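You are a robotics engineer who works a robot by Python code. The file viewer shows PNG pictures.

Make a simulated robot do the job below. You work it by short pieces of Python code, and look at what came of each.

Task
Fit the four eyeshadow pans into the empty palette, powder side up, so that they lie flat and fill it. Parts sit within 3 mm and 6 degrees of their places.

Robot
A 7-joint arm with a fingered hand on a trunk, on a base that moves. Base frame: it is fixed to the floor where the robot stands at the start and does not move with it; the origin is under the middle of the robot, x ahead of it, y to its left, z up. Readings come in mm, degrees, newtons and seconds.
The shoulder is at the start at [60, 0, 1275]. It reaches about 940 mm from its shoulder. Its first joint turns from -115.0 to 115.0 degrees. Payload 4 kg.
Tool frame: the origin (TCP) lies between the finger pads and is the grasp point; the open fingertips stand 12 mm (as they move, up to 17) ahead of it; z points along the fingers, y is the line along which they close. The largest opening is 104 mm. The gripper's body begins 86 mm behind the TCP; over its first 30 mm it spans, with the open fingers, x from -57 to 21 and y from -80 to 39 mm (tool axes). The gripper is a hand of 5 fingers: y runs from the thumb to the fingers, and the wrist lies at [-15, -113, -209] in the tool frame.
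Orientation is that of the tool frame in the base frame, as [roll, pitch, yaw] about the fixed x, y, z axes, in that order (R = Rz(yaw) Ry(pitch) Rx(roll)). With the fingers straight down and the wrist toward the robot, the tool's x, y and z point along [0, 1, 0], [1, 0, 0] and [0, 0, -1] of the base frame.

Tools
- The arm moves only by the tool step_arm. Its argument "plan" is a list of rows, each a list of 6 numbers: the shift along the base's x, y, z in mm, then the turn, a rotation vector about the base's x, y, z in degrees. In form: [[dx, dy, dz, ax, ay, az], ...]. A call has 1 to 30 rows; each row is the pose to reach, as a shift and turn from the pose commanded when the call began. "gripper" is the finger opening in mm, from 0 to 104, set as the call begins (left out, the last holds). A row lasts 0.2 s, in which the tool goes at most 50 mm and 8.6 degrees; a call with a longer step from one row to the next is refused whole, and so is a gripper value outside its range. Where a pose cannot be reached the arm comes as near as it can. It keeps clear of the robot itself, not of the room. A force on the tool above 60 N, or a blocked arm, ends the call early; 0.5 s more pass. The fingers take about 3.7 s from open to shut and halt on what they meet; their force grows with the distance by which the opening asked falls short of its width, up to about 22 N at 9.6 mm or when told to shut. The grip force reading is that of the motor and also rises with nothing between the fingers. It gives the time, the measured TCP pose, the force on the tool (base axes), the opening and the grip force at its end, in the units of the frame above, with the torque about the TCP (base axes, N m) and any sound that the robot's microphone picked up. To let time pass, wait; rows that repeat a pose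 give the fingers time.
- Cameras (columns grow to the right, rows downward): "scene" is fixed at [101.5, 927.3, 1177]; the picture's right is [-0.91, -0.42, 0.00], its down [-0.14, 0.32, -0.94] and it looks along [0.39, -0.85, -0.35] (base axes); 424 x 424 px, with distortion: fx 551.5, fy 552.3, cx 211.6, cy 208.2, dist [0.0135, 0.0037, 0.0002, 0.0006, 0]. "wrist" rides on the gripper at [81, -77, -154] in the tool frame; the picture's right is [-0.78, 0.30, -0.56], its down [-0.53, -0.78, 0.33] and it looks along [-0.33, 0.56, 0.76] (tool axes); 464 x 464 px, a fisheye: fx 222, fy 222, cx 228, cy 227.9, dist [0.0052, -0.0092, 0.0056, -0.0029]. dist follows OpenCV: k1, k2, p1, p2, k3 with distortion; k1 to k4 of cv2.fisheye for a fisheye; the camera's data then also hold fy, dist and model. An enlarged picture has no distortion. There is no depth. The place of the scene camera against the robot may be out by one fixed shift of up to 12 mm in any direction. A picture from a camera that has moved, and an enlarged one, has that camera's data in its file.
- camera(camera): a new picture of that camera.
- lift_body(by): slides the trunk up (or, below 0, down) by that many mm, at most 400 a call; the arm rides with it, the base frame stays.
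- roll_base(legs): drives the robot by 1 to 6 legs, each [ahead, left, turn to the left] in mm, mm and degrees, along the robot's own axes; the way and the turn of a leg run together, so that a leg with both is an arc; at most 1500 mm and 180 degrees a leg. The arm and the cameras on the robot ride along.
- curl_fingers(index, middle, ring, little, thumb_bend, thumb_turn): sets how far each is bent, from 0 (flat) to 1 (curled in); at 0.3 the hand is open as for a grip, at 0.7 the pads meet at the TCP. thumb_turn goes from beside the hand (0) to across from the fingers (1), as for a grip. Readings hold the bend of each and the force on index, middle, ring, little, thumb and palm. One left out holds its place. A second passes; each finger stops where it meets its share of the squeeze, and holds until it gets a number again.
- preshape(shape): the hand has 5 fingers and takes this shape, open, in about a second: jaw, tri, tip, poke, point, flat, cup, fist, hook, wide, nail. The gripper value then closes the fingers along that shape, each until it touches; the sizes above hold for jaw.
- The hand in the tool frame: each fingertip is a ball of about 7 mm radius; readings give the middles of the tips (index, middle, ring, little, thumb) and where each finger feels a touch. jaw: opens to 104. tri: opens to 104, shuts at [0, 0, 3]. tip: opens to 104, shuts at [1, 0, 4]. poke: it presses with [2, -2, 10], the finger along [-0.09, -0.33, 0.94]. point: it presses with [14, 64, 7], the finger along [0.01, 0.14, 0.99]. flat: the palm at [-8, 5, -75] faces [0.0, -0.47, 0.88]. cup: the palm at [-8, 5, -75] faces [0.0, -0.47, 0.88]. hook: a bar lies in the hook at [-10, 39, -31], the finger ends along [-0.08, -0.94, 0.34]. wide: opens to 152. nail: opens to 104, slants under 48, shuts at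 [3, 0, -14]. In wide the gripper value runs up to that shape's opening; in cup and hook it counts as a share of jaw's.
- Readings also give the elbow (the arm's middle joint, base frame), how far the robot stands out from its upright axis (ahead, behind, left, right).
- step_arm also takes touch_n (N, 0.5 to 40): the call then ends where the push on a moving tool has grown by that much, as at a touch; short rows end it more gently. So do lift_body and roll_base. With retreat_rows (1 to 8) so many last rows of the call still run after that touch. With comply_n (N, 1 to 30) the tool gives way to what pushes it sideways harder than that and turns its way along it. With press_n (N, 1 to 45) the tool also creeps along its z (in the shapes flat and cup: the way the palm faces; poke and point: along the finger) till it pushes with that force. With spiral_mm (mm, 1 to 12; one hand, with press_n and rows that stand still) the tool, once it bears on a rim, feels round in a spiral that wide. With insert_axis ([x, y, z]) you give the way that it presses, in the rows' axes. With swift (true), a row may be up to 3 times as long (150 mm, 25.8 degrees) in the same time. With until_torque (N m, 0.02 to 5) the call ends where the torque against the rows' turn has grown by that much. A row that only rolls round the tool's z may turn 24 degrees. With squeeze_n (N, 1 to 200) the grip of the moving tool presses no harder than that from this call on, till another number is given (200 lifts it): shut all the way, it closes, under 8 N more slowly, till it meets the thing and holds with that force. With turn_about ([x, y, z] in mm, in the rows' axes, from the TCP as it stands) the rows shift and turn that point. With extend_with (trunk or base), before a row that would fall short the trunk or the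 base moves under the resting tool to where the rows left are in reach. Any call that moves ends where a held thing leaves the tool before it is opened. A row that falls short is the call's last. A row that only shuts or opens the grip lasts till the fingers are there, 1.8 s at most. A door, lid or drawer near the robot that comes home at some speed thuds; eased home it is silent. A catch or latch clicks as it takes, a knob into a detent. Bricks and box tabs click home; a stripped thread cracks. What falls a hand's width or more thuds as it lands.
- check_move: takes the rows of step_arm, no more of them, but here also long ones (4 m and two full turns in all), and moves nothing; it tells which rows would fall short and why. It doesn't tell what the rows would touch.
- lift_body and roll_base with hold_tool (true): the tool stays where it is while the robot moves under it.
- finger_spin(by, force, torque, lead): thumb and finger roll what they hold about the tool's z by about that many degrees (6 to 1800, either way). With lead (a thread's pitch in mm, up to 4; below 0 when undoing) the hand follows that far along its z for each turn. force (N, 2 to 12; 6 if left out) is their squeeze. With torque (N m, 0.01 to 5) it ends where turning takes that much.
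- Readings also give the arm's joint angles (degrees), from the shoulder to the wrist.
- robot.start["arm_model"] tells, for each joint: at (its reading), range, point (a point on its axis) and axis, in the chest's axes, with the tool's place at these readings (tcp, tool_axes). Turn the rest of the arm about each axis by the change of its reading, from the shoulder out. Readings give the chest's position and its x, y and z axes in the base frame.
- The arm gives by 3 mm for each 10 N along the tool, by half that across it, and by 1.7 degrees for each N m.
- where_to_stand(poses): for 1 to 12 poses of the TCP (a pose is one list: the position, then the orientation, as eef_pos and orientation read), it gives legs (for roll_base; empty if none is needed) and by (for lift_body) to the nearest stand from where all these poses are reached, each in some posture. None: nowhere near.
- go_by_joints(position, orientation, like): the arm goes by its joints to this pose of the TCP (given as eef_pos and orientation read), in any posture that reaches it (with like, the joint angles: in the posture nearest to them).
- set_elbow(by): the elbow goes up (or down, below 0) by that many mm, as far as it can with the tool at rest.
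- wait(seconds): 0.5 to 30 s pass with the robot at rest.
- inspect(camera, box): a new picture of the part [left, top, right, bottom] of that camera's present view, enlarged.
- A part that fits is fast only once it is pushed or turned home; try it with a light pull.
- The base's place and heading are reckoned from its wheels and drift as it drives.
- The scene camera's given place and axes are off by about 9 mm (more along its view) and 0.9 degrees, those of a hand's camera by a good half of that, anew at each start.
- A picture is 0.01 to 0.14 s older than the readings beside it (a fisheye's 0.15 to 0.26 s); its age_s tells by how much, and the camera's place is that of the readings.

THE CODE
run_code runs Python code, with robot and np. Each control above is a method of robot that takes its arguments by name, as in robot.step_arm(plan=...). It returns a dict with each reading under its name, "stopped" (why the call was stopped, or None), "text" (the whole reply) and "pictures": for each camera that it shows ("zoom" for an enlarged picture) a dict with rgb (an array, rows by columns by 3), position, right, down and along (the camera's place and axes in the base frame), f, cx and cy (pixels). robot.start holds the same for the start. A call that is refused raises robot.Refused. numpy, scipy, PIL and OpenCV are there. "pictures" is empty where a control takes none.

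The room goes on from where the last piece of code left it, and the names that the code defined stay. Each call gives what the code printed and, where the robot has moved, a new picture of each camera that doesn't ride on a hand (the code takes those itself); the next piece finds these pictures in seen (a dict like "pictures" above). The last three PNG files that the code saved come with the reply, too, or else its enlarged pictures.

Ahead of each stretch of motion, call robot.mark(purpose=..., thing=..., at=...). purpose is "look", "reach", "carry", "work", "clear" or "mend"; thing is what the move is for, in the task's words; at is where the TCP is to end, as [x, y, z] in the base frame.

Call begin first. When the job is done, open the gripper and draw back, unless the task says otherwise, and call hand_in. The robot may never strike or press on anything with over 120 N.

Request:
begin()

```text
The code runs in /workdir/runs/start0.
time: 0.0
eef_pos: [463.0, -102.8, 1094.2]
orientation: [-179.9, 0.0, 90.1]
force: [-0.5, 1.1, -0.1]
wrist_torque: [0.04, 0.02, 0.02]
finger_gap: 103.8
grip_force: 0.0
shape: jaw
bend: [0.3, 0.3, 0.3, 0.3, 0.3, 0.97]
finger forces: [0.0, 0.0, 0.0, 0.1, 0.0, 0.0]
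fingertips: [[6.3, 58.5, 3.4], [-11.2, 59.2, 3.9], [-27.8, 58.6, 0.1], [-43.6, 57.6, -18.8], [0.1, -58.7, 2.3]]
joint angles: [3.6, 22.7, -20.9, 126.9, -78.3, -20.5, 63.5]
elbow: [195.1, -8.8, 1597.6]
trunk travel left (down, up): [-855.0, 135.0]
robot x, y, heading: [-1.1, -3.2, 0.1]
stands out: [539.0, 276.0, 276.0, 276.0]
chest position: [1.2, 0.2, 1275.1]
chest axes: [[1.0, 0.0, -0.0011], [0.0, 1.0, -0.0004], [0.0011, 0.0004, 1.0]]
at 0 s; pictures: scene
```

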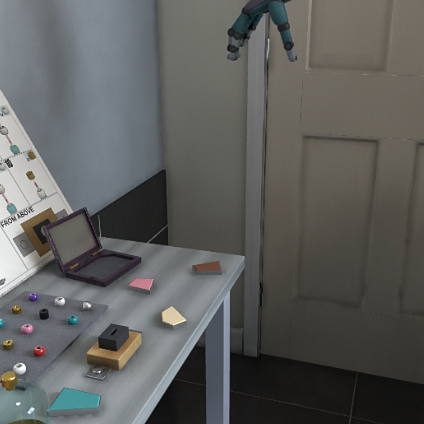

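```python
from PIL import Image
import cv2, json
print(robot.start.keys())
print(robot.start['arm_model'])
def save(p,name,scale=1):
    im=Image.fromarray(p['rgb'].astype(np.uint8))
    if scale!=1: im=im.resize((int(im.width*scale),int(im.height*scale)),Image.LANCZOS)
    im.save(name)
r=robot.camera(camera='wrist'); w0=r['pictures']['wrist']; save(w0,'w0.png',2)
print({k:v for k,v in w0.items() if k!='rgb'})
r=robot.camera(camera='scene'); s0=r['pictures']['scene']; save(s0,'s0.png',2)
print({k:v for k,v in s0.items() if k!='rgb'})
r=robot.inspect(camera='scene',box=[30,190,250,424]); z0=r['pictures']['zoom']; save(z0,'z0.png')
print(r['text'])
print({k:v for k,v in z0.items() if k!='rgb'}, z0['rgb'].shape)
```

```text
dict_keys(['stopped', 'text', 'time', 'eef_pos', 'orientation', 'force', 'wrist_torque', 'finger_gap', 'grip_force', 'shape', 'bend', 'finger forces', 'fingertips', 'joint angles', 'elbow', 'trunk travel left (down, up)', 'robot x, y, heading', 'stands out', 'chest position', 'chest axes', 'pictures', 'arm_model'])
{'at': [3.65, 22.67, -20.87, 126.89, -78.28, -20.5, 63.54], 'range': [[-112.0, 112.0], [-18.0, 155.0], [-147.0, 147.0], [2.0, 152.0], [-164.0, 164.0], [-115.0, 115.0], [-172.0, 172.0]], 'point': [[58.7, -0.4, -99.8], [58.6, -0.5, 0.2], [98.9, -3.1, 97.1], [192.9, -9.2, 323.3], [242.2, -44.3, 229.0], [346.9, -118.8, 28.8], [389.1, -118.8, -27.1]], 'axis': [[0.0011, 0.0004, -1.0], [0.0637, 0.998, 0.0004], [0.3836, -0.0249, 0.9232], [0.3877, 0.9116, -0.1365], [0.4402, -0.3132, -0.8415], [-0.7142, 0.4458, -0.5395], [0.6028, 0.0003, -0.7979]], 'slides': [False, False, False, False, False, False, False], 'tcp': [460.7, -103.7, -180.3], 'tool_axes': [[0.0001, 1.0, 0.0004], [1.0, -0.0001, 0.0013], [0.0013, 0.0004, -1.0]]}
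{'position': array([ 387.8,  -21.6, 1247.8]), 'right': array([ 0.2966, -0.7758,  0.5568]), 'down': array([-0.7775, -0.5348, -0.331 ]), 'along': array([ 0.5547, -0.3347, -0.7618]), 'f': 222.0, 'cx': 228.0, 'cy': 227.9, 'fy': 222.0, 'dist': array([ 0.0052, -0.0092,  0.0056, -0.0029]), 'model': 'fisheye', 'age_s': 0.208}
{'position': array([ 101.5,  927.3, 1177. ]), 'right': array([-0.9094, -0.4159,  0.    ]), 'down': array([-0.1443,  0.3155, -0.9379]), 'along': array([ 0.39  , -0.8529, -0.347 ]), 'f': 551.5, 'cx': 211.6, 'cy': 208.2, 'fy': 552.3, 'dist': array([0.0135, 0.0037, 0.0002, 0.0006, 0.    ]), 'model': 'radial', 'age_s': 0.033}
1.82 times; it has an f, cx and cy of its own
{'position': array([ 101.5,  927.3, 1177. ]), 'right': array([-0.9094, -0.4159,  0.    ]), 'down': array([-0.1443,  0.3155, -0.9379]), 'along': array([ 0.39  , -0.8529, -0.347 ]), 'f': 1002.9, 'cx': 341.9, 'cy': 33.0, 'age_s': 0.033} (424, 424, 3)
at 0 s; pictures: w0.png, s0.png, z0.png
```

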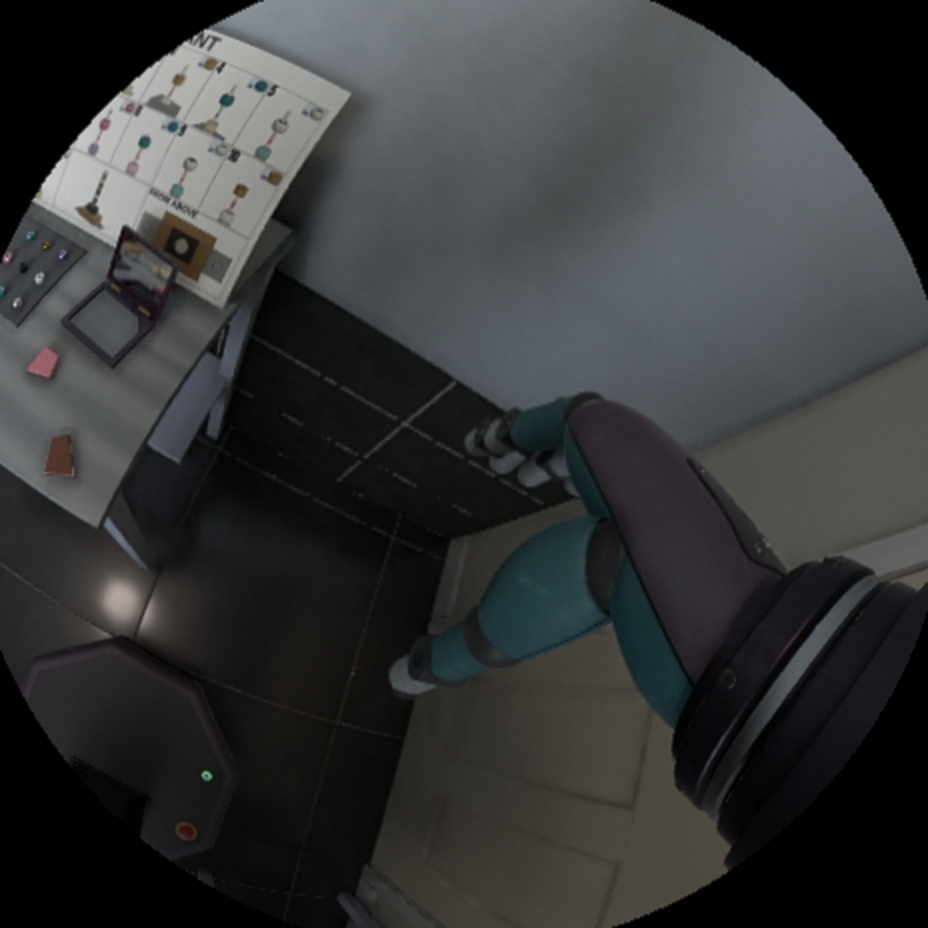

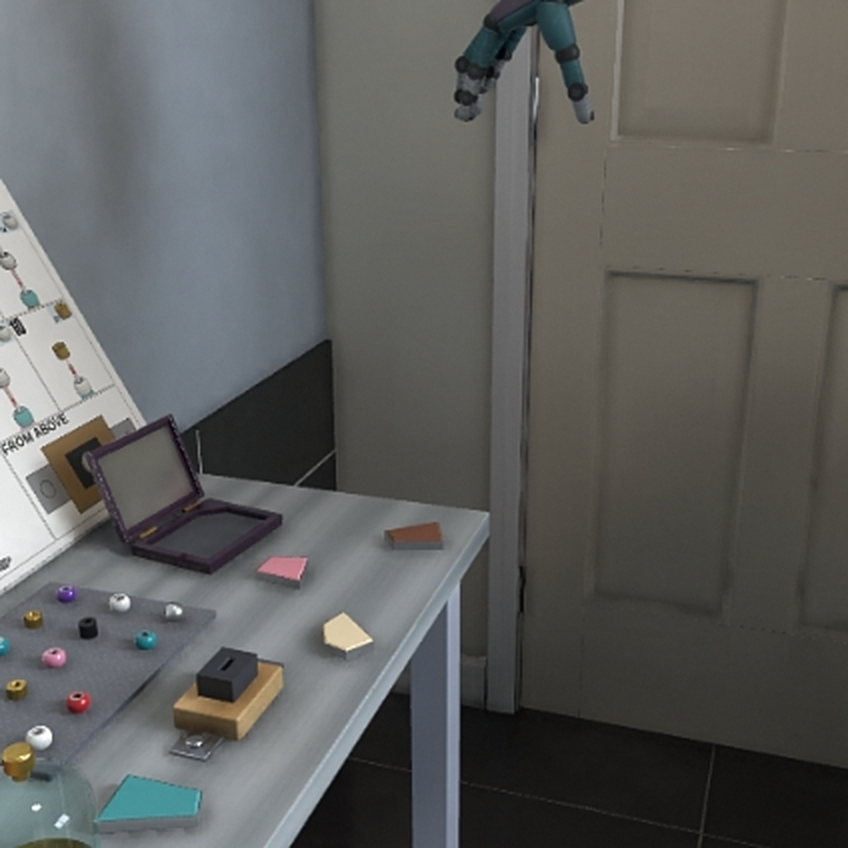

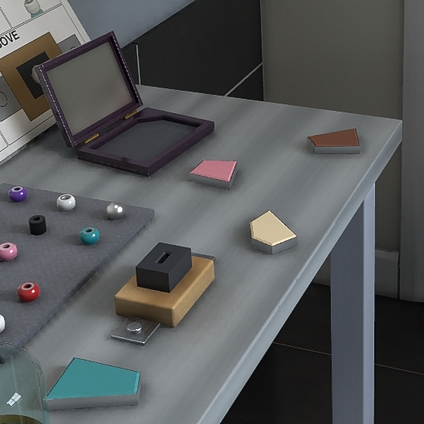

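```python
def zoom(cam,box):
    r=robot.inspect(camera=cam,box=box); return r['pictures']['zoom']
def cbox(c,h): return [c[0]-h,c[1]-h,c[0]+h,c[1]+h]
Z={}
Z['brown']=zoom('scene',cbox((207,268),25))
Z['pink']=zoom('scene',cbox((141,285),25))
Z['cream']=zoom('scene',cbox((174,318),25))
Z['teal']=zoom('scene',cbox((75,392),32))
Z['pal']=zoom('scene',cbox((102,262),44))
for k in Z: print(k,{a:v for a,v in Z[k].items() if a in('f','cx','cy')},Z[k]['rgb'].shape)
def mosaic(ps,name,cols=2,scale=1):
    ims=[Image.fromarray(p['rgb'].astype(np.uint8)) for p in ps]
    w,h=ims[0].size; w=int(w*scale);h=int(h*scale)
    M=Image.new('RGB',(w*cols,h*((len(ims)+cols-1)//cols)))
    for i,im in enumerate(ims): M.paste(im.resize((w,h),Image.LANCZOS),((i%cols)*w,(i//cols)*h))
    M.save(name)
mosaic([Z[k] for k in ['brown','pink','cream','teal']],'m.png')
save(Z['pal'],'pal.png',2)
WZ={}
WZ['pal']=zoom('wrist',cbox((58,150),42))
WZ['pink']=zoom('wrist',cbox((22,181),20))
WZ['brown']=zoom('wrist',cbox((30,228),20))
WZ['corner']=zoom('wrist',cbox((45,245),30))
mosaic(list(WZ.values()),'wm.png')
for k in WZ: print(k,{a:v for a,v in WZ[k].items() if a!='rgb'},WZ[k]['rgb'].shape)
```

```text
brown {'f': 4672.5, 'cx': 250.8, 'cy': -293.8} (424, 424, 3)
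pink {'f': 4680.2, 'cx': 811.0, 'cy': -438.4} (424, 424, 3)
cream {'f': 4680.2, 'cx': 531.1, 'cy': -717.9} (424, 424, 3)
teal {'f': 3658.8, 'cx': 1116.3, 'cy': -1002.4} (424, 424, 3)
pal {'f': 2658.8, 'cx': 739.9, 'cy': -47.0} (424, 424, 3)
pal {'position': array([ 387.8,  -21.6, 1247.8]), 'right': array([ 0.2966, -0.7758,  0.5568]), 'down': array([-0.7775, -0.5348, -0.331 ]), 'along': array([ 0.5547, -0.3347, -0.7618]), 'f': 438.8, 'cx': 751.8, 'cy': 484.8, 'age_s': 0.208} (464, 464, 3)
pink {'position': array([ 387.8,  -21.6, 1247.8]), 'right': array([ 0.2966, -0.7758,  0.5568]), 'down': array([-0.7775, -0.5348, -0.331 ]), 'along': array([ 0.5547, -0.3347, -0.7618]), 'f': 760.2, 'cx': 1313.9, 'cy': 487.5, 'age_s': 0.208} (464, 464, 3)
brown {'position': array([ 387.8,  -21.6, 1247.8]), 'right': array([ 0.2966, -0.7758,  0.5568]), 'down': array([-0.7775, -0.5348, -0.331 ]), 'along': array([ 0.5547, -0.3347, -0.7618]), 'f': 975.9, 'cx': 1471.2, 'cy': 231.2, 'age_s': 0.208} (464, 464, 3)
corner {'position': array([ 387.8,  -21.6, 1247.8]), 'right': array([ 0.2966, -0.7758,  0.5568]), 'down': array([-0.7775, -0.5348, -0.331 ]), 'along': array([ 0.5547, -0.3347, -0.7618]), 'f': 721.9, 'cx': 1058.8, 'cy': 145.9, 'age_s': 0.208} (464, 464, 3)
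at 0 s; pictures: m.png, pal.png, wm.png
```

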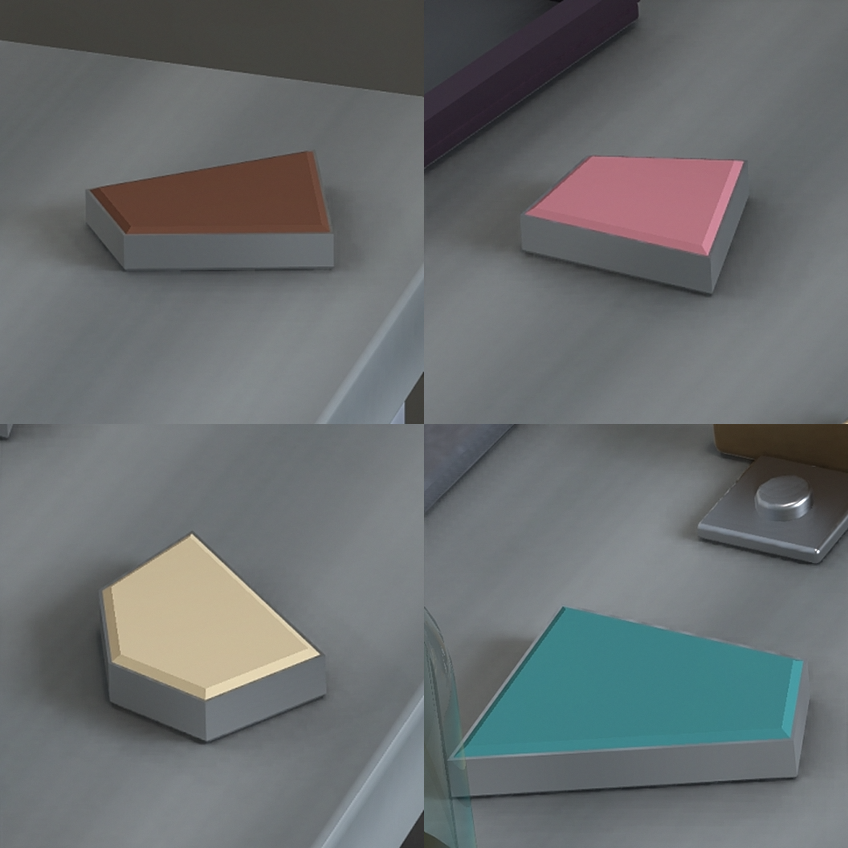

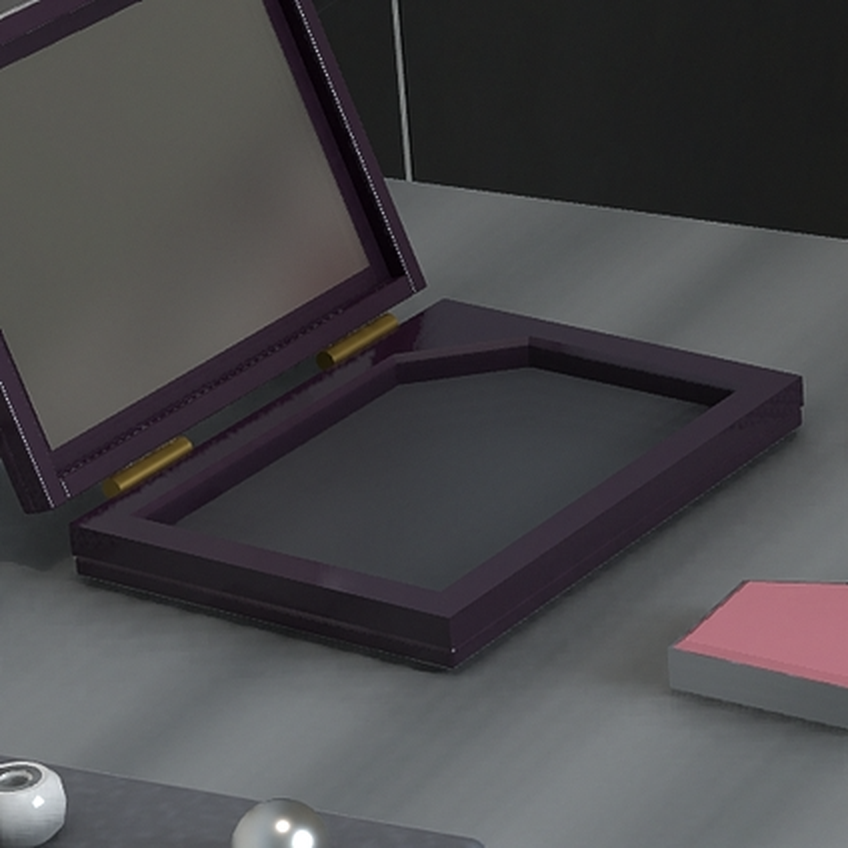

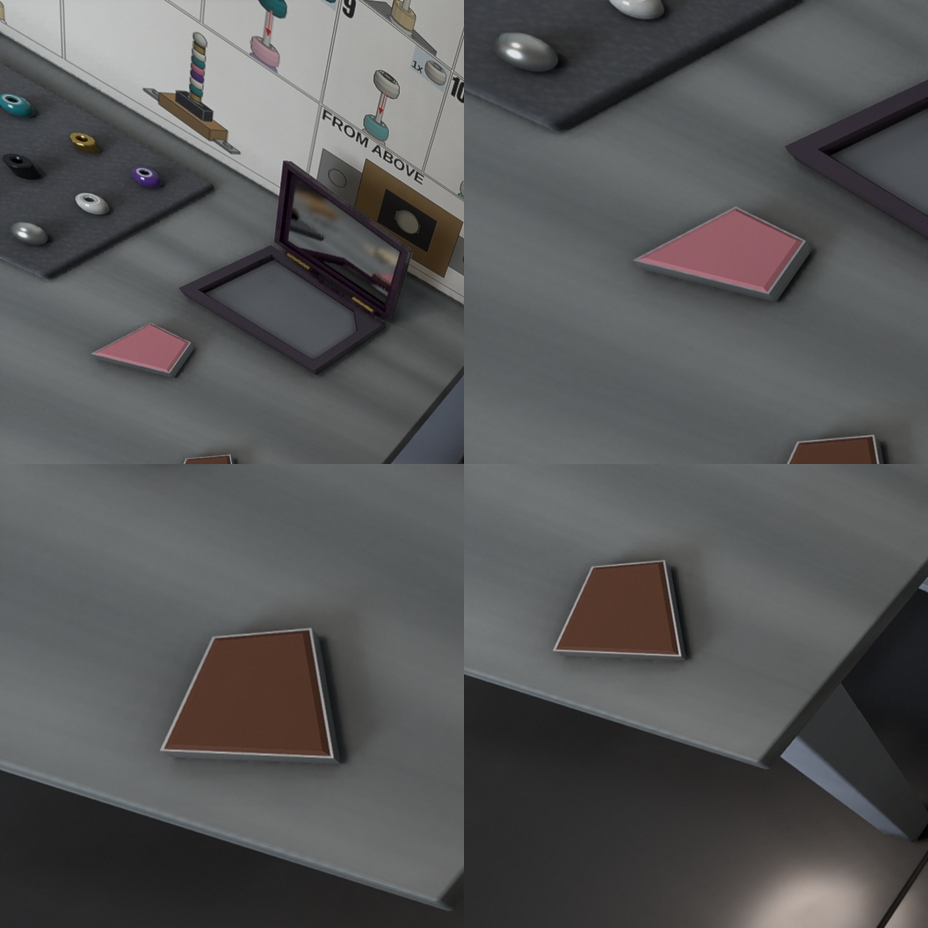

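```python
from scipy.spatial.transform import Rotation as Rot
np.set_printoptions(precision=2,suppress=True,linewidth=150)
def ray(p,uv):
    u,v=uv
    if p.get('model')=='fisheye':
        K=np.array([[p['f'],0,p['cx']],[0,p['fy'],p['cy']],[0,0,1]])
        x,y=cv2.fisheye.undistortPoints(np.array([[[u,v]]],float),K,np.array(p['dist'],float))[0,0]
    elif p.get('model')=='radial':
        K=np.array([[p['f'],0,p['cx']],[0,p['fy'],p['cy']],[0,0,1]])
        x,y=cv2.undistortPoints(np.array([[[u,v]]],float),K,np.array(p['dist'],float))[0,0]
    else:
        x=(u-p['cx'])/p['f']; y=(v-p['cy'])/p['f']
    d=np.array(p['right'])*x+np.array(p['down'])*y+np.array(p['along'])
    return np.array(p['position'],float),d/np.linalg.norm(d)
def onz(p,uv,z):
    o,d=ray(p,uv); return o+d*(z-o[2])/d[2]
def tri(rs):
    A=np.zeros((3,3));b=np.zeros(3)
    for o,d in rs:
        M=np.eye(3)-np.outer(d,d);A+=M;b+=M@o
    X=np.linalg.solve(A,b)
    return X,[np.linalg.norm(np.cross(X-o,d)) for o,d in rs]
def proj(p,X):
    X=np.atleast_2d(X)-np.array(p['position'])
    c=np.stack([X@p['right'],X@p['down'],X@p['along']],1)
    if p.get('model')=='fisheye':
        r=np.hypot(c[:,0],c[:,1]);th=np.arctan2(r,c[:,2]);k=p['dist']
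        td=th*(1+k[0]*th**2+k[1]*th**4+k[2]*th**6+k[3]*th**8)
        return np.stack([p['f']*td*c[:,0]/r+p['cx'],p['fy']*td*c[:,1]/r+p['cy']],1)
    x=c[:,0]/c[:,2];y=c[:,1]/c[:,2]
    if p.get('model')=='radial':
        k=p['dist'];r2=x*x+y*y;s=1+k[0]*r2+k[1]*r2**2
        x,y=x*s+2*k[2]*x*y+k[3]*(r2+2*x*x),y*s+k[2]*(r2+2*y*y)+2*k[3]*x*y
        return np.stack([p['f']*x+p['cx'],p['fy']*y+p['cy']],1)
    return np.stack([p['f']*x+p['cx'],p['f']*y+p['cy']],1)
SP={'brown':[(86,190),(125,235),(333,234),(316,151)],
'pink':[(98,214),(287,256),(324,160),(164,155)],
'cream':[(191,107),(102,165),(109,240),(205,276),(325,232)],
'teal':[(139,183),(24,336),(371,315),(385,236)],
'pal':[(36,262),(226,310),(401.5,188),(222,149),(65.5,257),(220.5,295.5),(369,196),(265.5,168.5),(197,178)]}
WP={'brown':[(312,164),(213,172),(161,286),(334,294)],'pink':[(272,207),(170,260),(307,295),(342,241)],
'pal':[(277,243),(180,288),(315,369),(385,322),(272,261),(200,290),(313,358),(357,330),(354,314)]}
for k in WP:
    for a,b in zip(SP[k],WP[k]):
        print(k,*tri([ray(Z[k],a),ray(WZ[k],b)]))
```

```text
brown [474.43 190.55 770.9 ] [np.float64(0.5449558325643354), np.float64(0.5449558325643175)]
brown [458.69 205.85 771.47] [np.float64(0.7602953460348859), np.float64(0.7602953460348892)]
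brown [422.38 189.13 771.54] [np.float64(0.6232931528001322), np.float64(0.6232931528002051)]
brown [440.29 156.29 771.1 ] [np.float64(0.4824292381026609), np.float64(0.4824292381025749)]
pink [534.99 292.85 770.68] [np.float64(0.8031273680945146), np.float64(0.803127368094385)]
pink [495.23 293.14 771.28] [np.float64(0.9173624422848196), np.float64(0.9173624422849089)]
pink [508.14 257.36 770.52] [np.float64(0.6346560502916684), np.float64(0.6346560502918376)]
pink [536.39 268.06 770.59] [np.float64(0.76291110020285), np.float64(0.7629111002028801)]
pal [651.25 298.29 772.03] [np.float64(2.8630608007675056), np.float64(2.8630608007677725)]
pal [570.05 302.7  772.8 ] [np.float64(1.116620087175256), np.float64(1.1166200871752143)]
pal [566.15 201.39 773.14] [np.float64(1.1187275509984924), np.float64(1.118727550998559)]
pal [643.59 198.71 772.2 ] [np.float64(0.49212251287070397), np.float64(0.4921225128707946)]
pal [638.98 292.05 770.52] [np.float64(2.0628245851372657), np.float64(2.062824585137402)]
pal [577.23 295.13 772.74] [np.float64(0.8909831026564736), np.float64(0.8909831026563858)]
pal [574.52 209.6  771.93] [np.float64(1.110608723265871), np.float64(1.1106087232658766)]
pal [619.77 206.71 772.64] [np.float64(1.0441569229190504), np.float64(1.044156922918943)]
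pal [636.49 221.36 770.33] [np.float64(1.6222761225815938), np.float64(1.622276122581508)]
at 0 s; pictures: none, as the robot has not moved
```

```python
def desc(P):
    P=np.array(P)[:,:2];n=len(P)
    e=np.roll(P,-1,0)-P;L=np.linalg.norm(e,axis=1);a=np.degrees(np.arctan2(e[:,1],e[:,0]))
    ang=180-((a-np.roll(a,1))%360)
    area=0.5*np.sum(P[:,0]*np.roll(P[:,1],-1)-P[:,1]*np.roll(P[:,0],-1))
    print(' pts',np.round(P,1).tolist());print(' len',L,' dir',a,' ang',ang,' area',round(area))
POLY={}
for k in ['brown','pink','cream','teal']:
    POLY[k]=np.array([onz(Z[k],uv,771) for uv in SP[k]]);print(k);desc(POLY[k])
PP=np.array([onz(Z['pal'],uv,772.7) for uv in SP['pal']]);desc(PP[:4]);desc(PP[4:])
# heights
def height(p,top,bot,z):
    X=onz(p,top,z);o,d=ray(p,bot);t=np.dot(X[:2]-o[:2],d[:2])/np.dot(d[:2],d[:2]);return z-(o+t*d)[2]
print(height(Z['brown'],(125,235),(125,269),771),height(Z['pink'],(287,256),(287,293),771),height(Z['cream'],(205,276),(206,317),771),height(Z['teal'],(371,315),(372,352),771))
print('pal',height(Z['pal'],(226,310),(227,334),772.7),height(Z['pal'],(265.5,168.5),(265.5,183),772.7))
def topview(p,z,x0,x1,y0,y1,s):
    # up = +x, left=+y
    xs=np.arange(x1,x0,-1/s);ys=np.arange(y1,y0,-1/s)
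    Xg,Yg=np.meshgrid(xs,ys,indexing='ij')
    uv=proj(p,np.stack([Xg.ravel(),Yg.ravel(),np.full(Xg.size,z)],1)).reshape(Xg.shape+(2,)).astype(np.float32)
    return cv2.remap(p['rgb'].astype(np.uint8),uv[...,0],uv[...,1],cv2.INTER_CUBIC)
zz=zoom('scene',[0,174,250,424])
Image.fromarray(topview(zz,763,350,760,80,720,1.6)).save('top.png')
```

```text
brown
 pts [[473.7, 190.9], [458.2, 205.2], [422.1, 188.2], [439.8, 156.2]]
 len [21.06 39.89 36.6  48.49]  dir [ 137.26 -154.82  -61.06   45.72]  ang [ 88.46 112.07  86.25  73.22]  area 1239
pink
 pts [[533.6, 293.7], [494.3, 293.0], [506.9, 258.4], [535.0, 269.0]]
 len [39.24 36.81 30.05 24.69]  dir [-178.99  -70.14   20.77   93.19]  ang [ 92.18  71.15  89.09 107.58]  area 1037
cream
 pts [[442.8, 319.4], [447.2, 342.0], [434.8, 361.7], [415.7, 364.6], [404.3, 345.1]]
 len [23.08 23.25 19.32 22.63 46.29]  dir [  78.9   122.26  171.27 -120.35  -33.74]  ang [ 67.37 136.64 130.99 111.62  93.39]  area 1099
teal
 pts [[467.1, 528.3], [459.6, 566.5], [411.8, 539.2], [421.0, 522.2]]
 len [38.86 55.08 19.31 46.52]  dir [ 101.15 -150.29  -61.44    7.58]  ang [ 86.43  71.44  91.15 110.98]  area 1434
 pts [[645.9, 301.2], [568.6, 303.1], [565.1, 201.2], [642.2, 200.0]]
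 len [ 77.3  101.98  77.04 101.33]  dir [178.61 -91.95  -0.91  87.9 ]  ang [89.3  90.56 88.96 91.19]  area 7844
 pts [[639.2, 294.2], [576.0, 295.5], [572.1, 211.6], [618.1, 207.5], [635.8, 224.4]]
 len [63.25 84.07 46.23 24.44 69.86]  dir [178.75 -92.67  -5.04  43.71  87.18]  ang [ 88.43  91.43  92.36 131.26 136.53]  area 5284
7.274737929165667 7.451431647361005 7.560890678508713 7.335076476624408
pal 8.659406376219067 5.709699319215588
at 0 s; pictures: top.png
```

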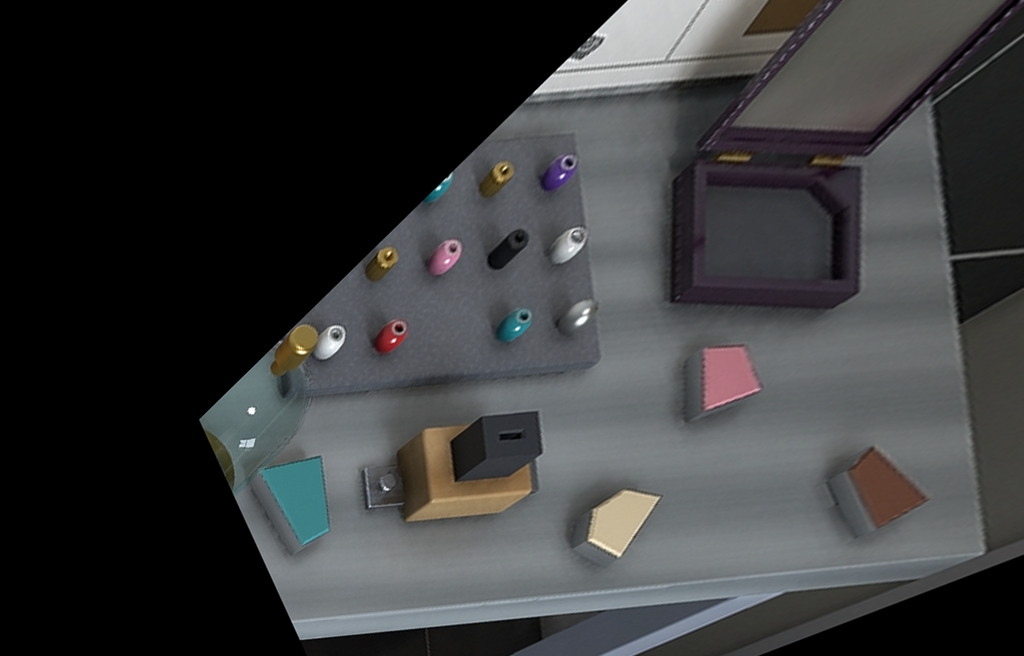

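```python
a=zoom('scene',[220,0,305,85]);save(a,'a.png',2)
b=zoom('wrist',cbox((262,225),40));c=zoom('wrist',cbox((215,335),30));mosaic([b,c],'b.png')
d=zoom('scene',[0,344,80,424]);save(d,'d.png')
```

```text
at 0 s; pictures: a.png, b.png, d.png
```

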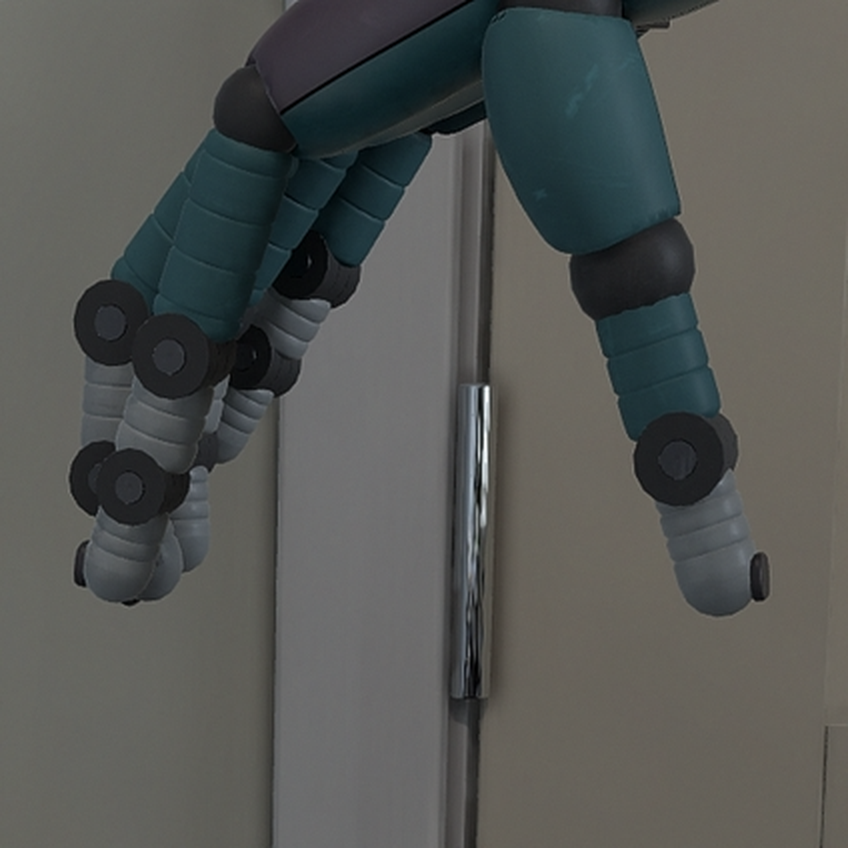

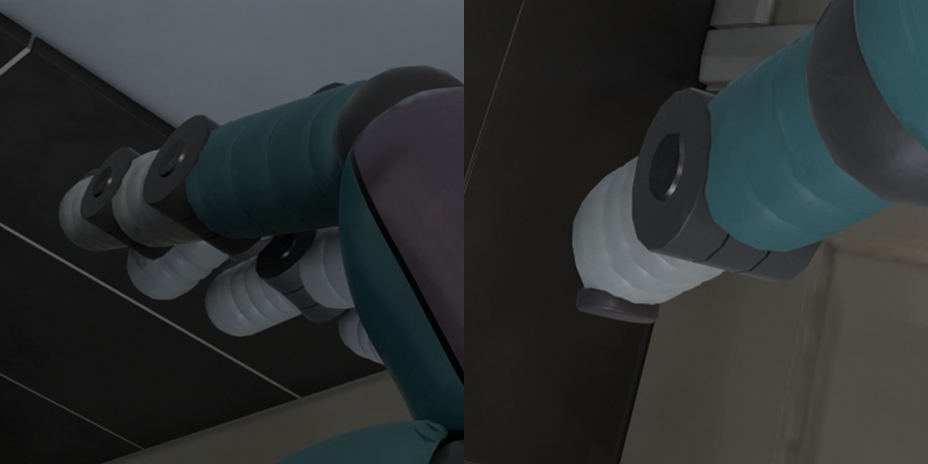

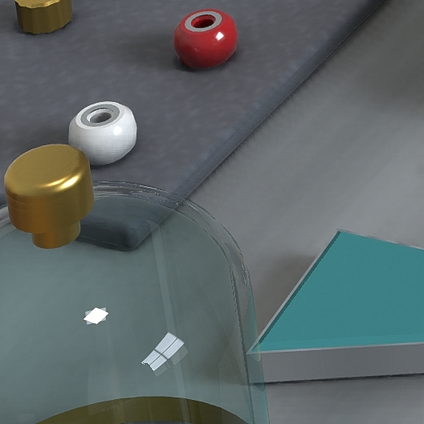

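```python
state=robot.start
def Rof(s): return Rot.from_euler('xyz',s['orientation'],degrees=True)
def Rphi(phi,tx=0,ty=0): return Rot.from_euler('xyz',[180,0,90+phi],degrees=True)*Rot.from_euler('xy',[tx,ty],degrees=True)
def rows_for(poses,p0,R0):
    return [list(map(float,np.r_[np.array(p)-p0,(R*R0.inv()).as_rotvec(degrees=True)])) for p,R in poses]
p0=np.array(state['eef_pos']);R0=Rof(state)
def chk(L):
    r=robot.check_move(plan=rows_for([(p,Rphi(f)) for p,f in L],p0,R0));print(L,'\n  ',r['text'])
chk([([455,100,950],-70),([450,184,850],-142),([450,184,773],-142),([450,184,820],-142),([622,270,820],-100),([622,270,780],-100)])
chk([([428,345,850],44),([428,345,773],44),([615,225,820],-36),([615,225,780],-36)])
chk([([442,540,900],20),([442,540,773],20),([590,235,850],78),([590,235,780],78)])
chk([([517,278,850],11),([517,278,773],11),([590,278,820],-101),([590,278,780],-101)])
chk([([517,278,850],101),([517,278,773],101),([590,278,820],-11),([590,278,780],-11)])
# lid
for a,b in [((171/2,414/2),(411,254)),((84/2,453/2),(284,161))]:
    print('lid top',*tri([ray(s0,a),ray(WZ['pal'],b)]))
print('lid bottom',*tri([ray(Z['pal'],(426/2,286/2)),ray(WZ['pal'],(386,315))]))
print('lid bottom',*tri([ray(Z['pal'],(69/2,500/2)),ray(WZ['pal'],(275,239))]))
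print('poster',*tri([ray(s0,(102/2,415/2)),ray(WZ['pal'],(462,228))]))
print('poster',*tri([ray(s0,(41/2,449/2)),ray(WZ['pal'],(365,159))]))
print('poster',*tri([ray(s0,(62/2,311/2)),ray(w0,(275/2,177/2))]))
print('poster',*tri([ray(s0,(10/2,221/2)),ray(w0,(317/2,113/2))]))
```

```text
[([455, 100, 950], -70), ([450, 184, 850], -142), ([450, 184, 773], -142), ([450, 184, 820], -142), ([622, 270, 820], -100), ([622, 270, 780], -100)] 
   would fall short: row 5, 6 (row 5: joint 4 at its end (1 is at the shoulder); short by 40.0 mm and 8.0 degrees; the last pose is in reach with the trunk moved by -150.0 mm; with extend_with the robot looks for a place from which the rows are in reach)
fingertips at the last pose, as now bent (base frame): [[617.0, 211.0, 777.0], [600.0, 213.0, 776.0], [583.0, 216.0, 780.0], [569.0, 221.0, 799.0], [631.0, 328.0, 778.0]]
[([428, 345, 850], 44), ([428, 345, 773], 44), ([615, 225, 820], -36), ([615, 225, 780], -36)] 
   every row is in reach
fingertips at the last pose, as now bent (base frame): [[664.0, 195.0, 777.0], [655.0, 181.0, 776.0], [645.0, 167.0, 780.0], [635.0, 156.0, 799.0], [566.0, 259.0, 778.0]]
[([442, 540, 900], 20), ([442, 540, 773], 20), ([590, 235, 850], 78), ([590, 235, 780], 78)] 
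   every row is in reach
fingertips at the last pose, as now bent (base frame): [[595.0, 292.0, 777.0], [612.0, 290.0, 776.0], [629.0, 286.0, 780.0], [643.0, 281.0, 799.0], [576.0, 177.0, 778.0]]
[([517, 278, 850], 11), ([517, 278, 773], 11), ([590, 278, 820], -101), ([590, 278, 780], -101)] 
   would fall short: row 3, 4 (row 3: joint 4 at its end (1 is at the shoulder); short by 3.0 mm and 4.0 degrees; the last pose is in reach with the trunk moved by -100.0 mm; with extend_with the robot looks for a place from which the rows are in reach)
fingertips at the last pose, as now bent (base frame): [[584.0, 219.0, 777.0], [567.0, 222.0, 776.0], [550.0, 225.0, 780.0], [536.0, 230.0, 799.0], [600.0, 335.0, 778.0]]
[([517, 278, 850], 101), ([517, 278, 773], 101), ([590, 278, 820], -11), ([590, 278, 780], -11)] 
   every row is in reach
fingertips at the last pose, as now bent (base frame): [[647.0, 272.0, 777.0], [645.0, 255.0, 776.0], [641.0, 239.0, 780.0], [636.0, 224.0, 799.0], [531.0, 289.0, 778.0]]
lid top [678.17 195.79 844.21] [np.float64(0.22852617851145668), np.float64(0.22852617851153906)]
lid top [683.37 300.72 845.02] [np.float64(0.9690666500300228), np.float64(0.9690666500298909)]
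lid bottom [647.38 200.62 775.53] [np.float64(1.9144702131140103), np.float64(1.9144702131141529)]
lid bottom [651.05 298.62 776.69] [np.float64(2.840057266528951), np.float64(2.840057266528926)]
poster [752.2  197.84 831.46] [np.float64(1.8294989126547543), np.float64(1.82949891265475)]
poster [745.21 284.98 833.46] [np.float64(0.6523808787759405), np.float64(0.6523808787762178)]
poster [808.32 175.65 918.89] [np.float64(1.504776329092033), np.float64(1.5047763290919594)]
poster [852.3  179.77 998.06] [np.float64(1.2836316820718023), np.float64(1.2836316820720848)]
at 0 s; pictures: scene
```

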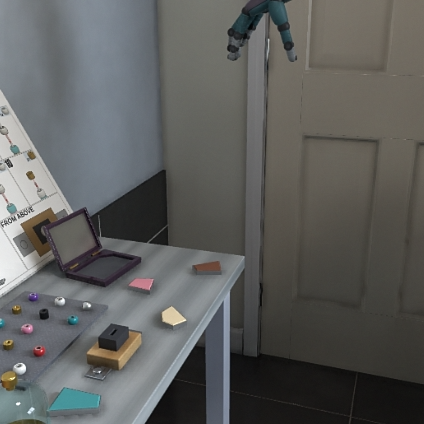

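```python
def pose6(p,f): return list(map(float,p))+[180.0,0.0,float((90+f+180)%360-180)]
L=[([450,184,773],-142),([622,270,810],-100),([622,270,775],-100),([428,345,773],44),([615,225,775],-36),([442,540,773],20),([442,540,850],20),([590,235,775],78),([517,278,773],11),([590,278,775],-101)]
r=robot.where_to_stand(poses=[pose6(*a) for a in L]);print(r['text'])
AM=robot.start['arm_model']
def fk(q,chest=np.array([1.2,0.2,1275.1])):
    Rm=np.eye(3);t=np.zeros(3);pts=[]
    for i in range(7):
        a=np.array(AM['axis'][i]);c=np.array(AM['point'][i])
        pts.append(Rm@c+t+chest)
        Ri=Rot.from_rotvec(a/np.linalg.norm(a)*np.radians(q[i]-AM['at'][i])).as_matrix()
        t=Rm@(c-Ri@c)+t;Rm=Rm@Ri
    return Rm@np.array(AM['tcp'])+t+chest,Rm@np.array(AM['tool_axes']).T,np.array(pts)
from scipy.optimize import least_squares
def ik(p,R,q0,chest):
    lo,hi=np.array(AM['range']).T
    def f(q):
        a,b,_=fk(q,chest);return np.r_[a-p,300*Rot.from_matrix(b@R.as_matrix().T).as_rotvec(),0.02*(q-q0)]
    s=least_squares(f,np.clip(q0,lo+.1,hi-.1),bounds=(lo,hi));return s.x,np.linalg.norm(s.fun[:6])
for dz in (-180,-230):
    ch=np.array([1.2,0.2,1275.1+dz]);q=np.array(AM['at']);pp=p0+[0,0,dz];ff=0
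    print(dz)
    for p,f in L:
        for s in np.linspace(0,1,12)[1:]:
            q,e=ik(pp+(np.array(p)-pp)*s,Rphi(ff+(f-ff)*s),q,ch)
        pp=np.array(p,float);ff=f
        print(p,f,q.round(),round(e,1),fk(q,ch)[2][3].round())
```

```text
legs: [[75.0, 150.0, 0.0]]
by: -200.0
-180
[450, 184, 773] -142 [-53.  72. -39.  76.  30.  82. 151.] 0.0 [ 260.  265. 1204.]
[622, 270, 810] -100 [-41.  89. -42.  20.  14. 100. 128.] 0.0 [ 325.  228. 1102.]
[622, 270, 775] -100 [-39.  94. -41.  15.  15. 100. 130.] 0.0 [ 331.  220. 1073.]
[428, 345, 773] 44 [-67.  58. -31. 109. -41. -27.  58.] 0.0 [ 177.  271. 1282.]
[615, 225, 775] -36 [-52.  69. -33.  78. -11.  29.  87.] 0.0 [ 260.  257. 1224.]
[442, 540, 773] 20 [-72.  68. -21.  70. -24.  19.  70.] 0.0 [ 160.  309. 1224.]
[442, 540, 850] 20 [-71.  59. -18.  73. -24.  24.  65.] 0.0 [ 159.  282. 1277.]
[590, 235, 775] 78 [ 22.  85.  64.  77. -52.  35. -44.] 0.0 [ 383. -131. 1125.]
[517, 278, 773] 11 [-51.  56. -21. 102.  14.  -9.  19.] 0.0 [ 241.  228. 1289.]
[590, 278, 775] -101 [-50.  93. -63.  31.  37.  95. 126.] 0.0 [ 284.  268. 1080.]
-230
[450, 184, 773] -142 [-54.  66. -42.  78.  27.  86. 151.] 0.0 [ 246.  260. 1187.]
[622, 270, 810] -100 [-42.  84. -42.  23.  13. 102. 126.] 0.0 [ 319.  232. 1085.]
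[622, 270, 775] -100 [-41.  87. -41.  21.  13. 100. 128.] 0.0 [ 323.  230. 1063.]
[428, 345, 773] 44 [-61.  47. -24. 111. -47. -19.  56.] 0.0 [ 185.  222. 1285.]
[615, 225, 775] -36 [-52.  62. -32.  80. -14.  32.  85.] 0.0 [ 251.  241. 1212.]
[442, 540, 773] 20 [-71.  62. -18.  72. -26.  22.  68.] 0.0 [ 162.  291. 1211.]
[442, 540, 850] 20 [-69.  53. -15.  73. -26.  29.  62.] 0.0 [ 160.  261. 1256.]
[590, 235, 775] 78 [ 22.  77.  63.  79. -43.  36. -46.] 0.0 [ 377. -127. 1122.]
[517, 278, 773] 11 [-54.  49. -24. 104.  10.  -4.  22.] 0.0 [ 217.  213. 1274.]
[590, 278, 775] -101 [-51.  87. -61.  35.  33.  97. 123.] 0.0 [ 278.  273. 1065.]
at 0 s; pictures: scene
```

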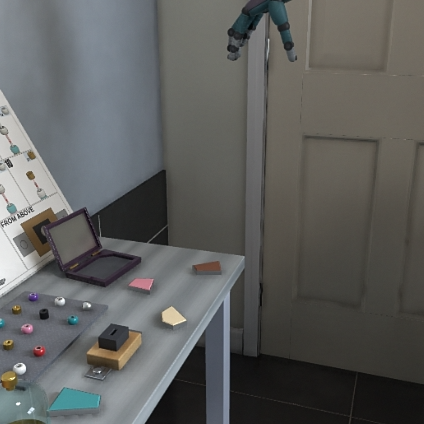

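```python
robot.mark(purpose='reach',thing='brown eyeshadow pan',at=[463,-103,894])
state=robot.preshape(shape='tip');print(state['text'])
a=zoom('scene',[220,0,305,85])
state=robot.lift_body(by=-200);print(state['text'])
uv=proj(s0,np.array(state['eef_pos'])+[0,0,50])[0];print(uv)
b=zoom('scene',cbox(uv.round().astype(int).tolist(),50))
mosaic([a,b],'a.png',scale=1.3)
w1=robot.camera(camera='wrist')['pictures']['wrist'];save(w1,'w1.png',2)
```

```text
time: 0.9
eef_pos: [463.2, -102.8, 1094.7]
orientation: [-179.9, 0.1, 90.1]
force: [0.9, 0.0, -0.6]
wrist_torque: [-0.01, -0.01, -0.02]
finger_gap: 102.7
grip_force: 0.0
shape: tip
bend: [0.31, 0.9, 0.92, 0.92, 0.3, 0.97]
finger forces: [0.0, 0.0, 0.0, 0.0, 0.0, 0.0]
fingertips: [[0.7, 58.5, 2.6], [-9.1, -4.9, -41.8], [-25.0, -7.8, -49.6], [-36.5, -9.2, -56.2], [0.1, -58.7, 2.3]]
joint angles: [3.6, 22.6, -20.8, 126.8, -78.7, -20.4, 64.0]
elbow: [191.0, -9.5, 1598.7]
trunk travel left (down, up): [-855.0, 135.0]
robot x, y, heading: [-1.1, -3.2, 0.1]
stands out: [530.0, 276.0, 276.0, 276.0]
chest position: [1.2, 0.2, 1275.1]
chest axes: [[1.0, 0.0, -0.0011], [0.0, 1.0, -0.0004], [0.0011, 0.0004, 1.0]]
time: 3.8
eef_pos: [462.8, -102.1, 894.9]
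orientation: [-179.9, 0.0, 90.1]
force: [-0.8, 0.8, 0.7]
wrist_torque: [0.02, 0.0, -0.02]
finger_gap: 104.3
grip_force: 0.0
shape: tip
bend: [0.3, 0.93, 0.95, 0.96, 0.3, 0.97]
finger forces: [0.0, 0.1, 0.0, 0.0, 0.1, 0.1]
fingertips: [[1.0, 58.1, 1.9], [-9.4, -3.8, -46.9], [-25.1, -7.0, -55.6], [-35.7, -8.2, -62.3], [0.0, -60.7, 1.9]]
joint angles: [3.6, 22.5, -20.9, 126.9, -78.6, -20.4, 63.8]
elbow: [194.3, -7.6, 1400.0]
trunk travel left (down, up): [-655.0, 335.0]
robot x, y, heading: [-1.1, -3.2, 0.1]
stands out: [530.0, 276.0, 276.0, 276.0]
chest position: [1.0, 0.4, 1075.9]
chest axes: [[1.0, 0.0, -0.001], [0.0, 1.0, -0.0004], [0.001, 0.0004, 1.0]]
[261.57 128.18]
at 4 s; pictures: scene, a.png, w1.png
```

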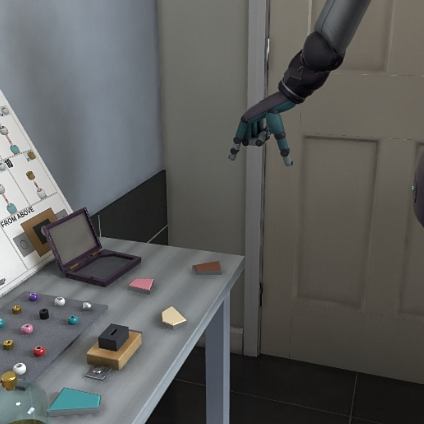

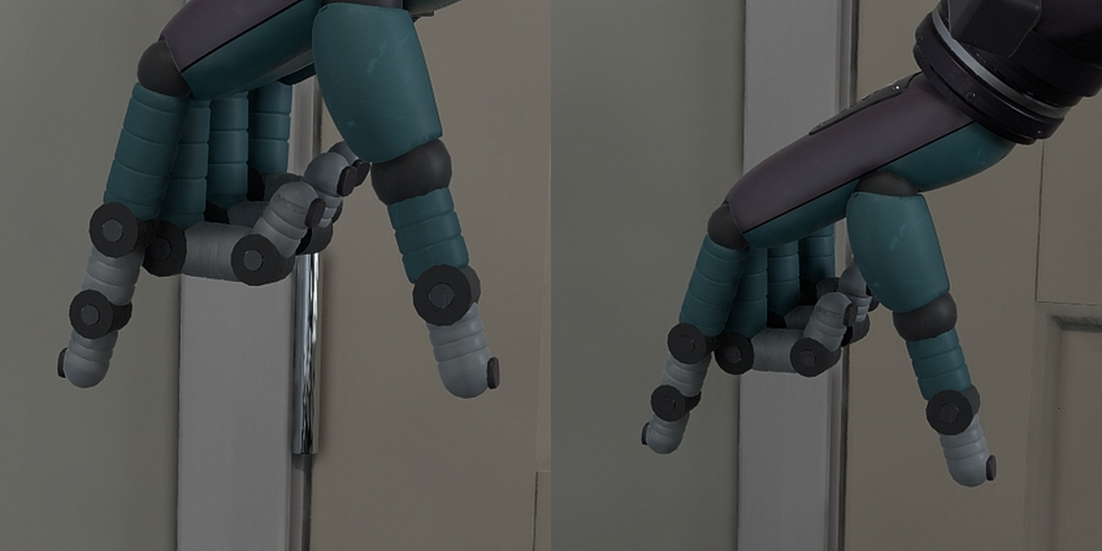

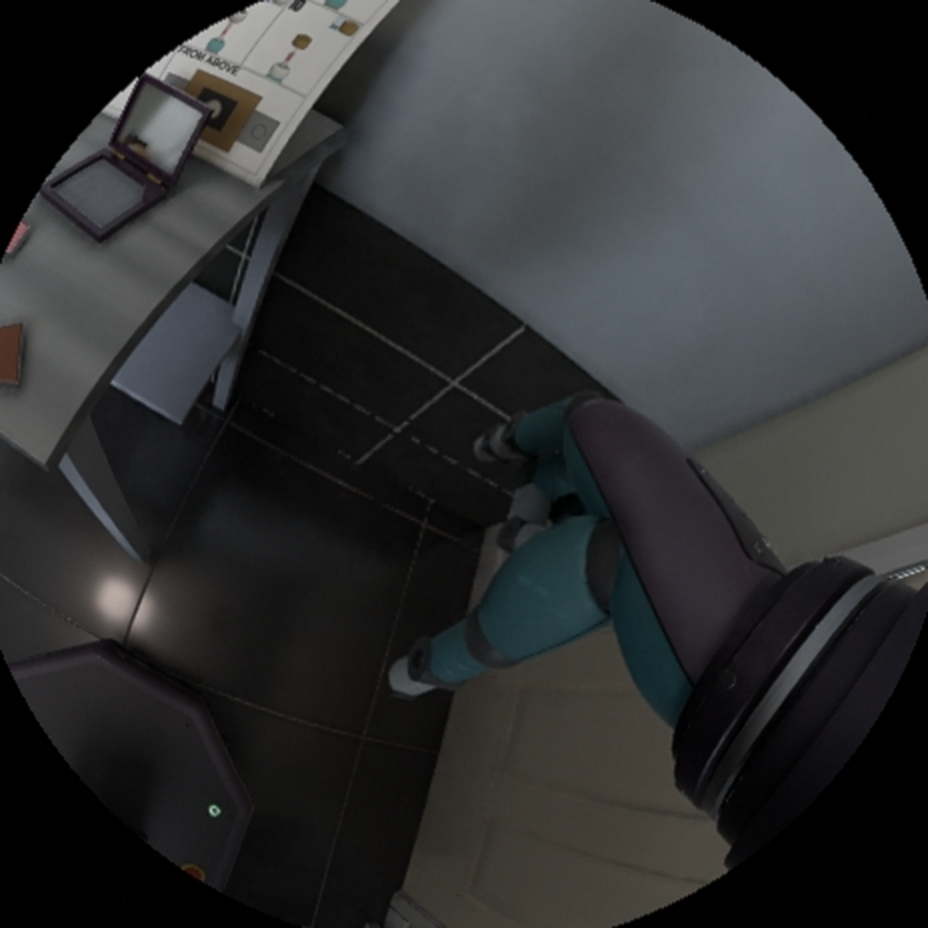

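```python
VIEWS={}
def snap(name,cam,X,half):
    """enlarged picture centred on base point X"""
    full=robot.camera(camera=cam);p=full['pictures'][cam]
    uv=proj(p,np.array(X,float))[0];n=p['rgb'].shape[0]
    c=np.clip(uv.round(),half,n-half).astype(int).tolist()
    z=zoom(cam,cbox(c,half));z['cam']=cam;z['tp']=np.array(state['eef_pos']);z['tR']=Rof(state);z['tips']=np.array(state['fingertips'])
    VIEWS[name]=z;return z
def tips(s=None):
    s=s or state;T=Rof(s).apply(np.array(s['fingertips']))+np.array(s['eef_pos']);return T[[0,4]]
def brief(s=None):
    s=s or state
    print('t',s['time'],'stop',s['stopped'],'pos',s['eef_pos'],'ori',s['orientation'],'F',s['force'],'gap',s['finger_gap'],'grip',s['grip_force'],'ff',s['finger forces'])
    print('  tips tool',np.array(s['fingertips'])[[0,4]].tolist(),'base',tips(s).round(1).tolist(),'q',s['joint angles'])
def path(wps,vmax=42,wmax=7.5,nmin=3):
    """smooth rows through waypoints (p,R), eased at both ends"""
    from scipy.interpolate import PchipInterpolator
    p0=np.array(state['eef_pos']);R0=Rof(state)
    K=np.array([[0]*6]+rows_for(wps,p0,R0))
    d=np.maximum(np.linalg.norm(np.diff(K[:,:3],axis=0),axis=1)/vmax,np.linalg.norm(np.diff(K[:,3:],axis=0),axis=1)/wmax)
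    s=np.r_[0,np.cumsum(d)];f=PchipInterpolator(s,K)
    for n in range(nmin,31):
        v=np.minimum(1,np.minimum(np.arange(1,n+1),np.arange(n,0,-1))/3.0);u=np.cumsum(v)/v.sum()*s[-1]
        rows=f(u);D=np.diff(np.vstack([np.zeros(6),rows]),axis=0)
        if np.linalg.norm(D[:,:3],axis=1).max()<=vmax*1.1 and np.linalg.norm(D[:,3:],axis=1).max()<=wmax*1.1: break
    return rows.tolist()
def go(wps,vmax=42,wmax=7.5,nmin=3,**kw):
    global state
    state=robot.step_arm(plan=path(wps,vmax,wmax,nmin),**kw);brief();return state
snap('s_tips1','scene',state['eef_pos'],40)
snap('w1_pal','wrist',[605,250,772],34)
robot.mark(purpose='reach',thing='brown eyeshadow pan',at=[448.5,185,815])
go([([451,140,860],Rphi(31,0,-15)),([448.5,185,815],Rphi(37,0,-18))],gripper=58)
w=robot.camera(camera='wrist')['pictures']['wrist'];save(w,'w.png',2)
a=snap('w2_brown','wrist',[448,185,771],40);b=snap('w2_pal','wrist',[605,250,772],50);c=snap('w2_pink','wrist',[517,278,771],36);d=snap('s_tips2','scene',[448,185,795],36)
mosaic([a,b,c,d],'m.png')
```

```text
t 7.0 stop None pos [447.9, 183.4, 812.6] ori [179.9, 18.2, 127.0] F [-0.2, -0.2, 0.1] gap 59.1 grip 0.1 ff [0.0, 0.1, 0.0, 0.1, 0.1, 0.0]
  tips tool [[-0.3, 35.5, 4.1], [0.9, -37.0, 3.3]] base [[477.2, 203.5, 808.9], [418.5, 161.0, 809.1]] q [-62.7, 44.5, -36.1, 126.9, -14.8, -24.0, 16.2]
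at 7 s; pictures: scene, w.png, m.png
```

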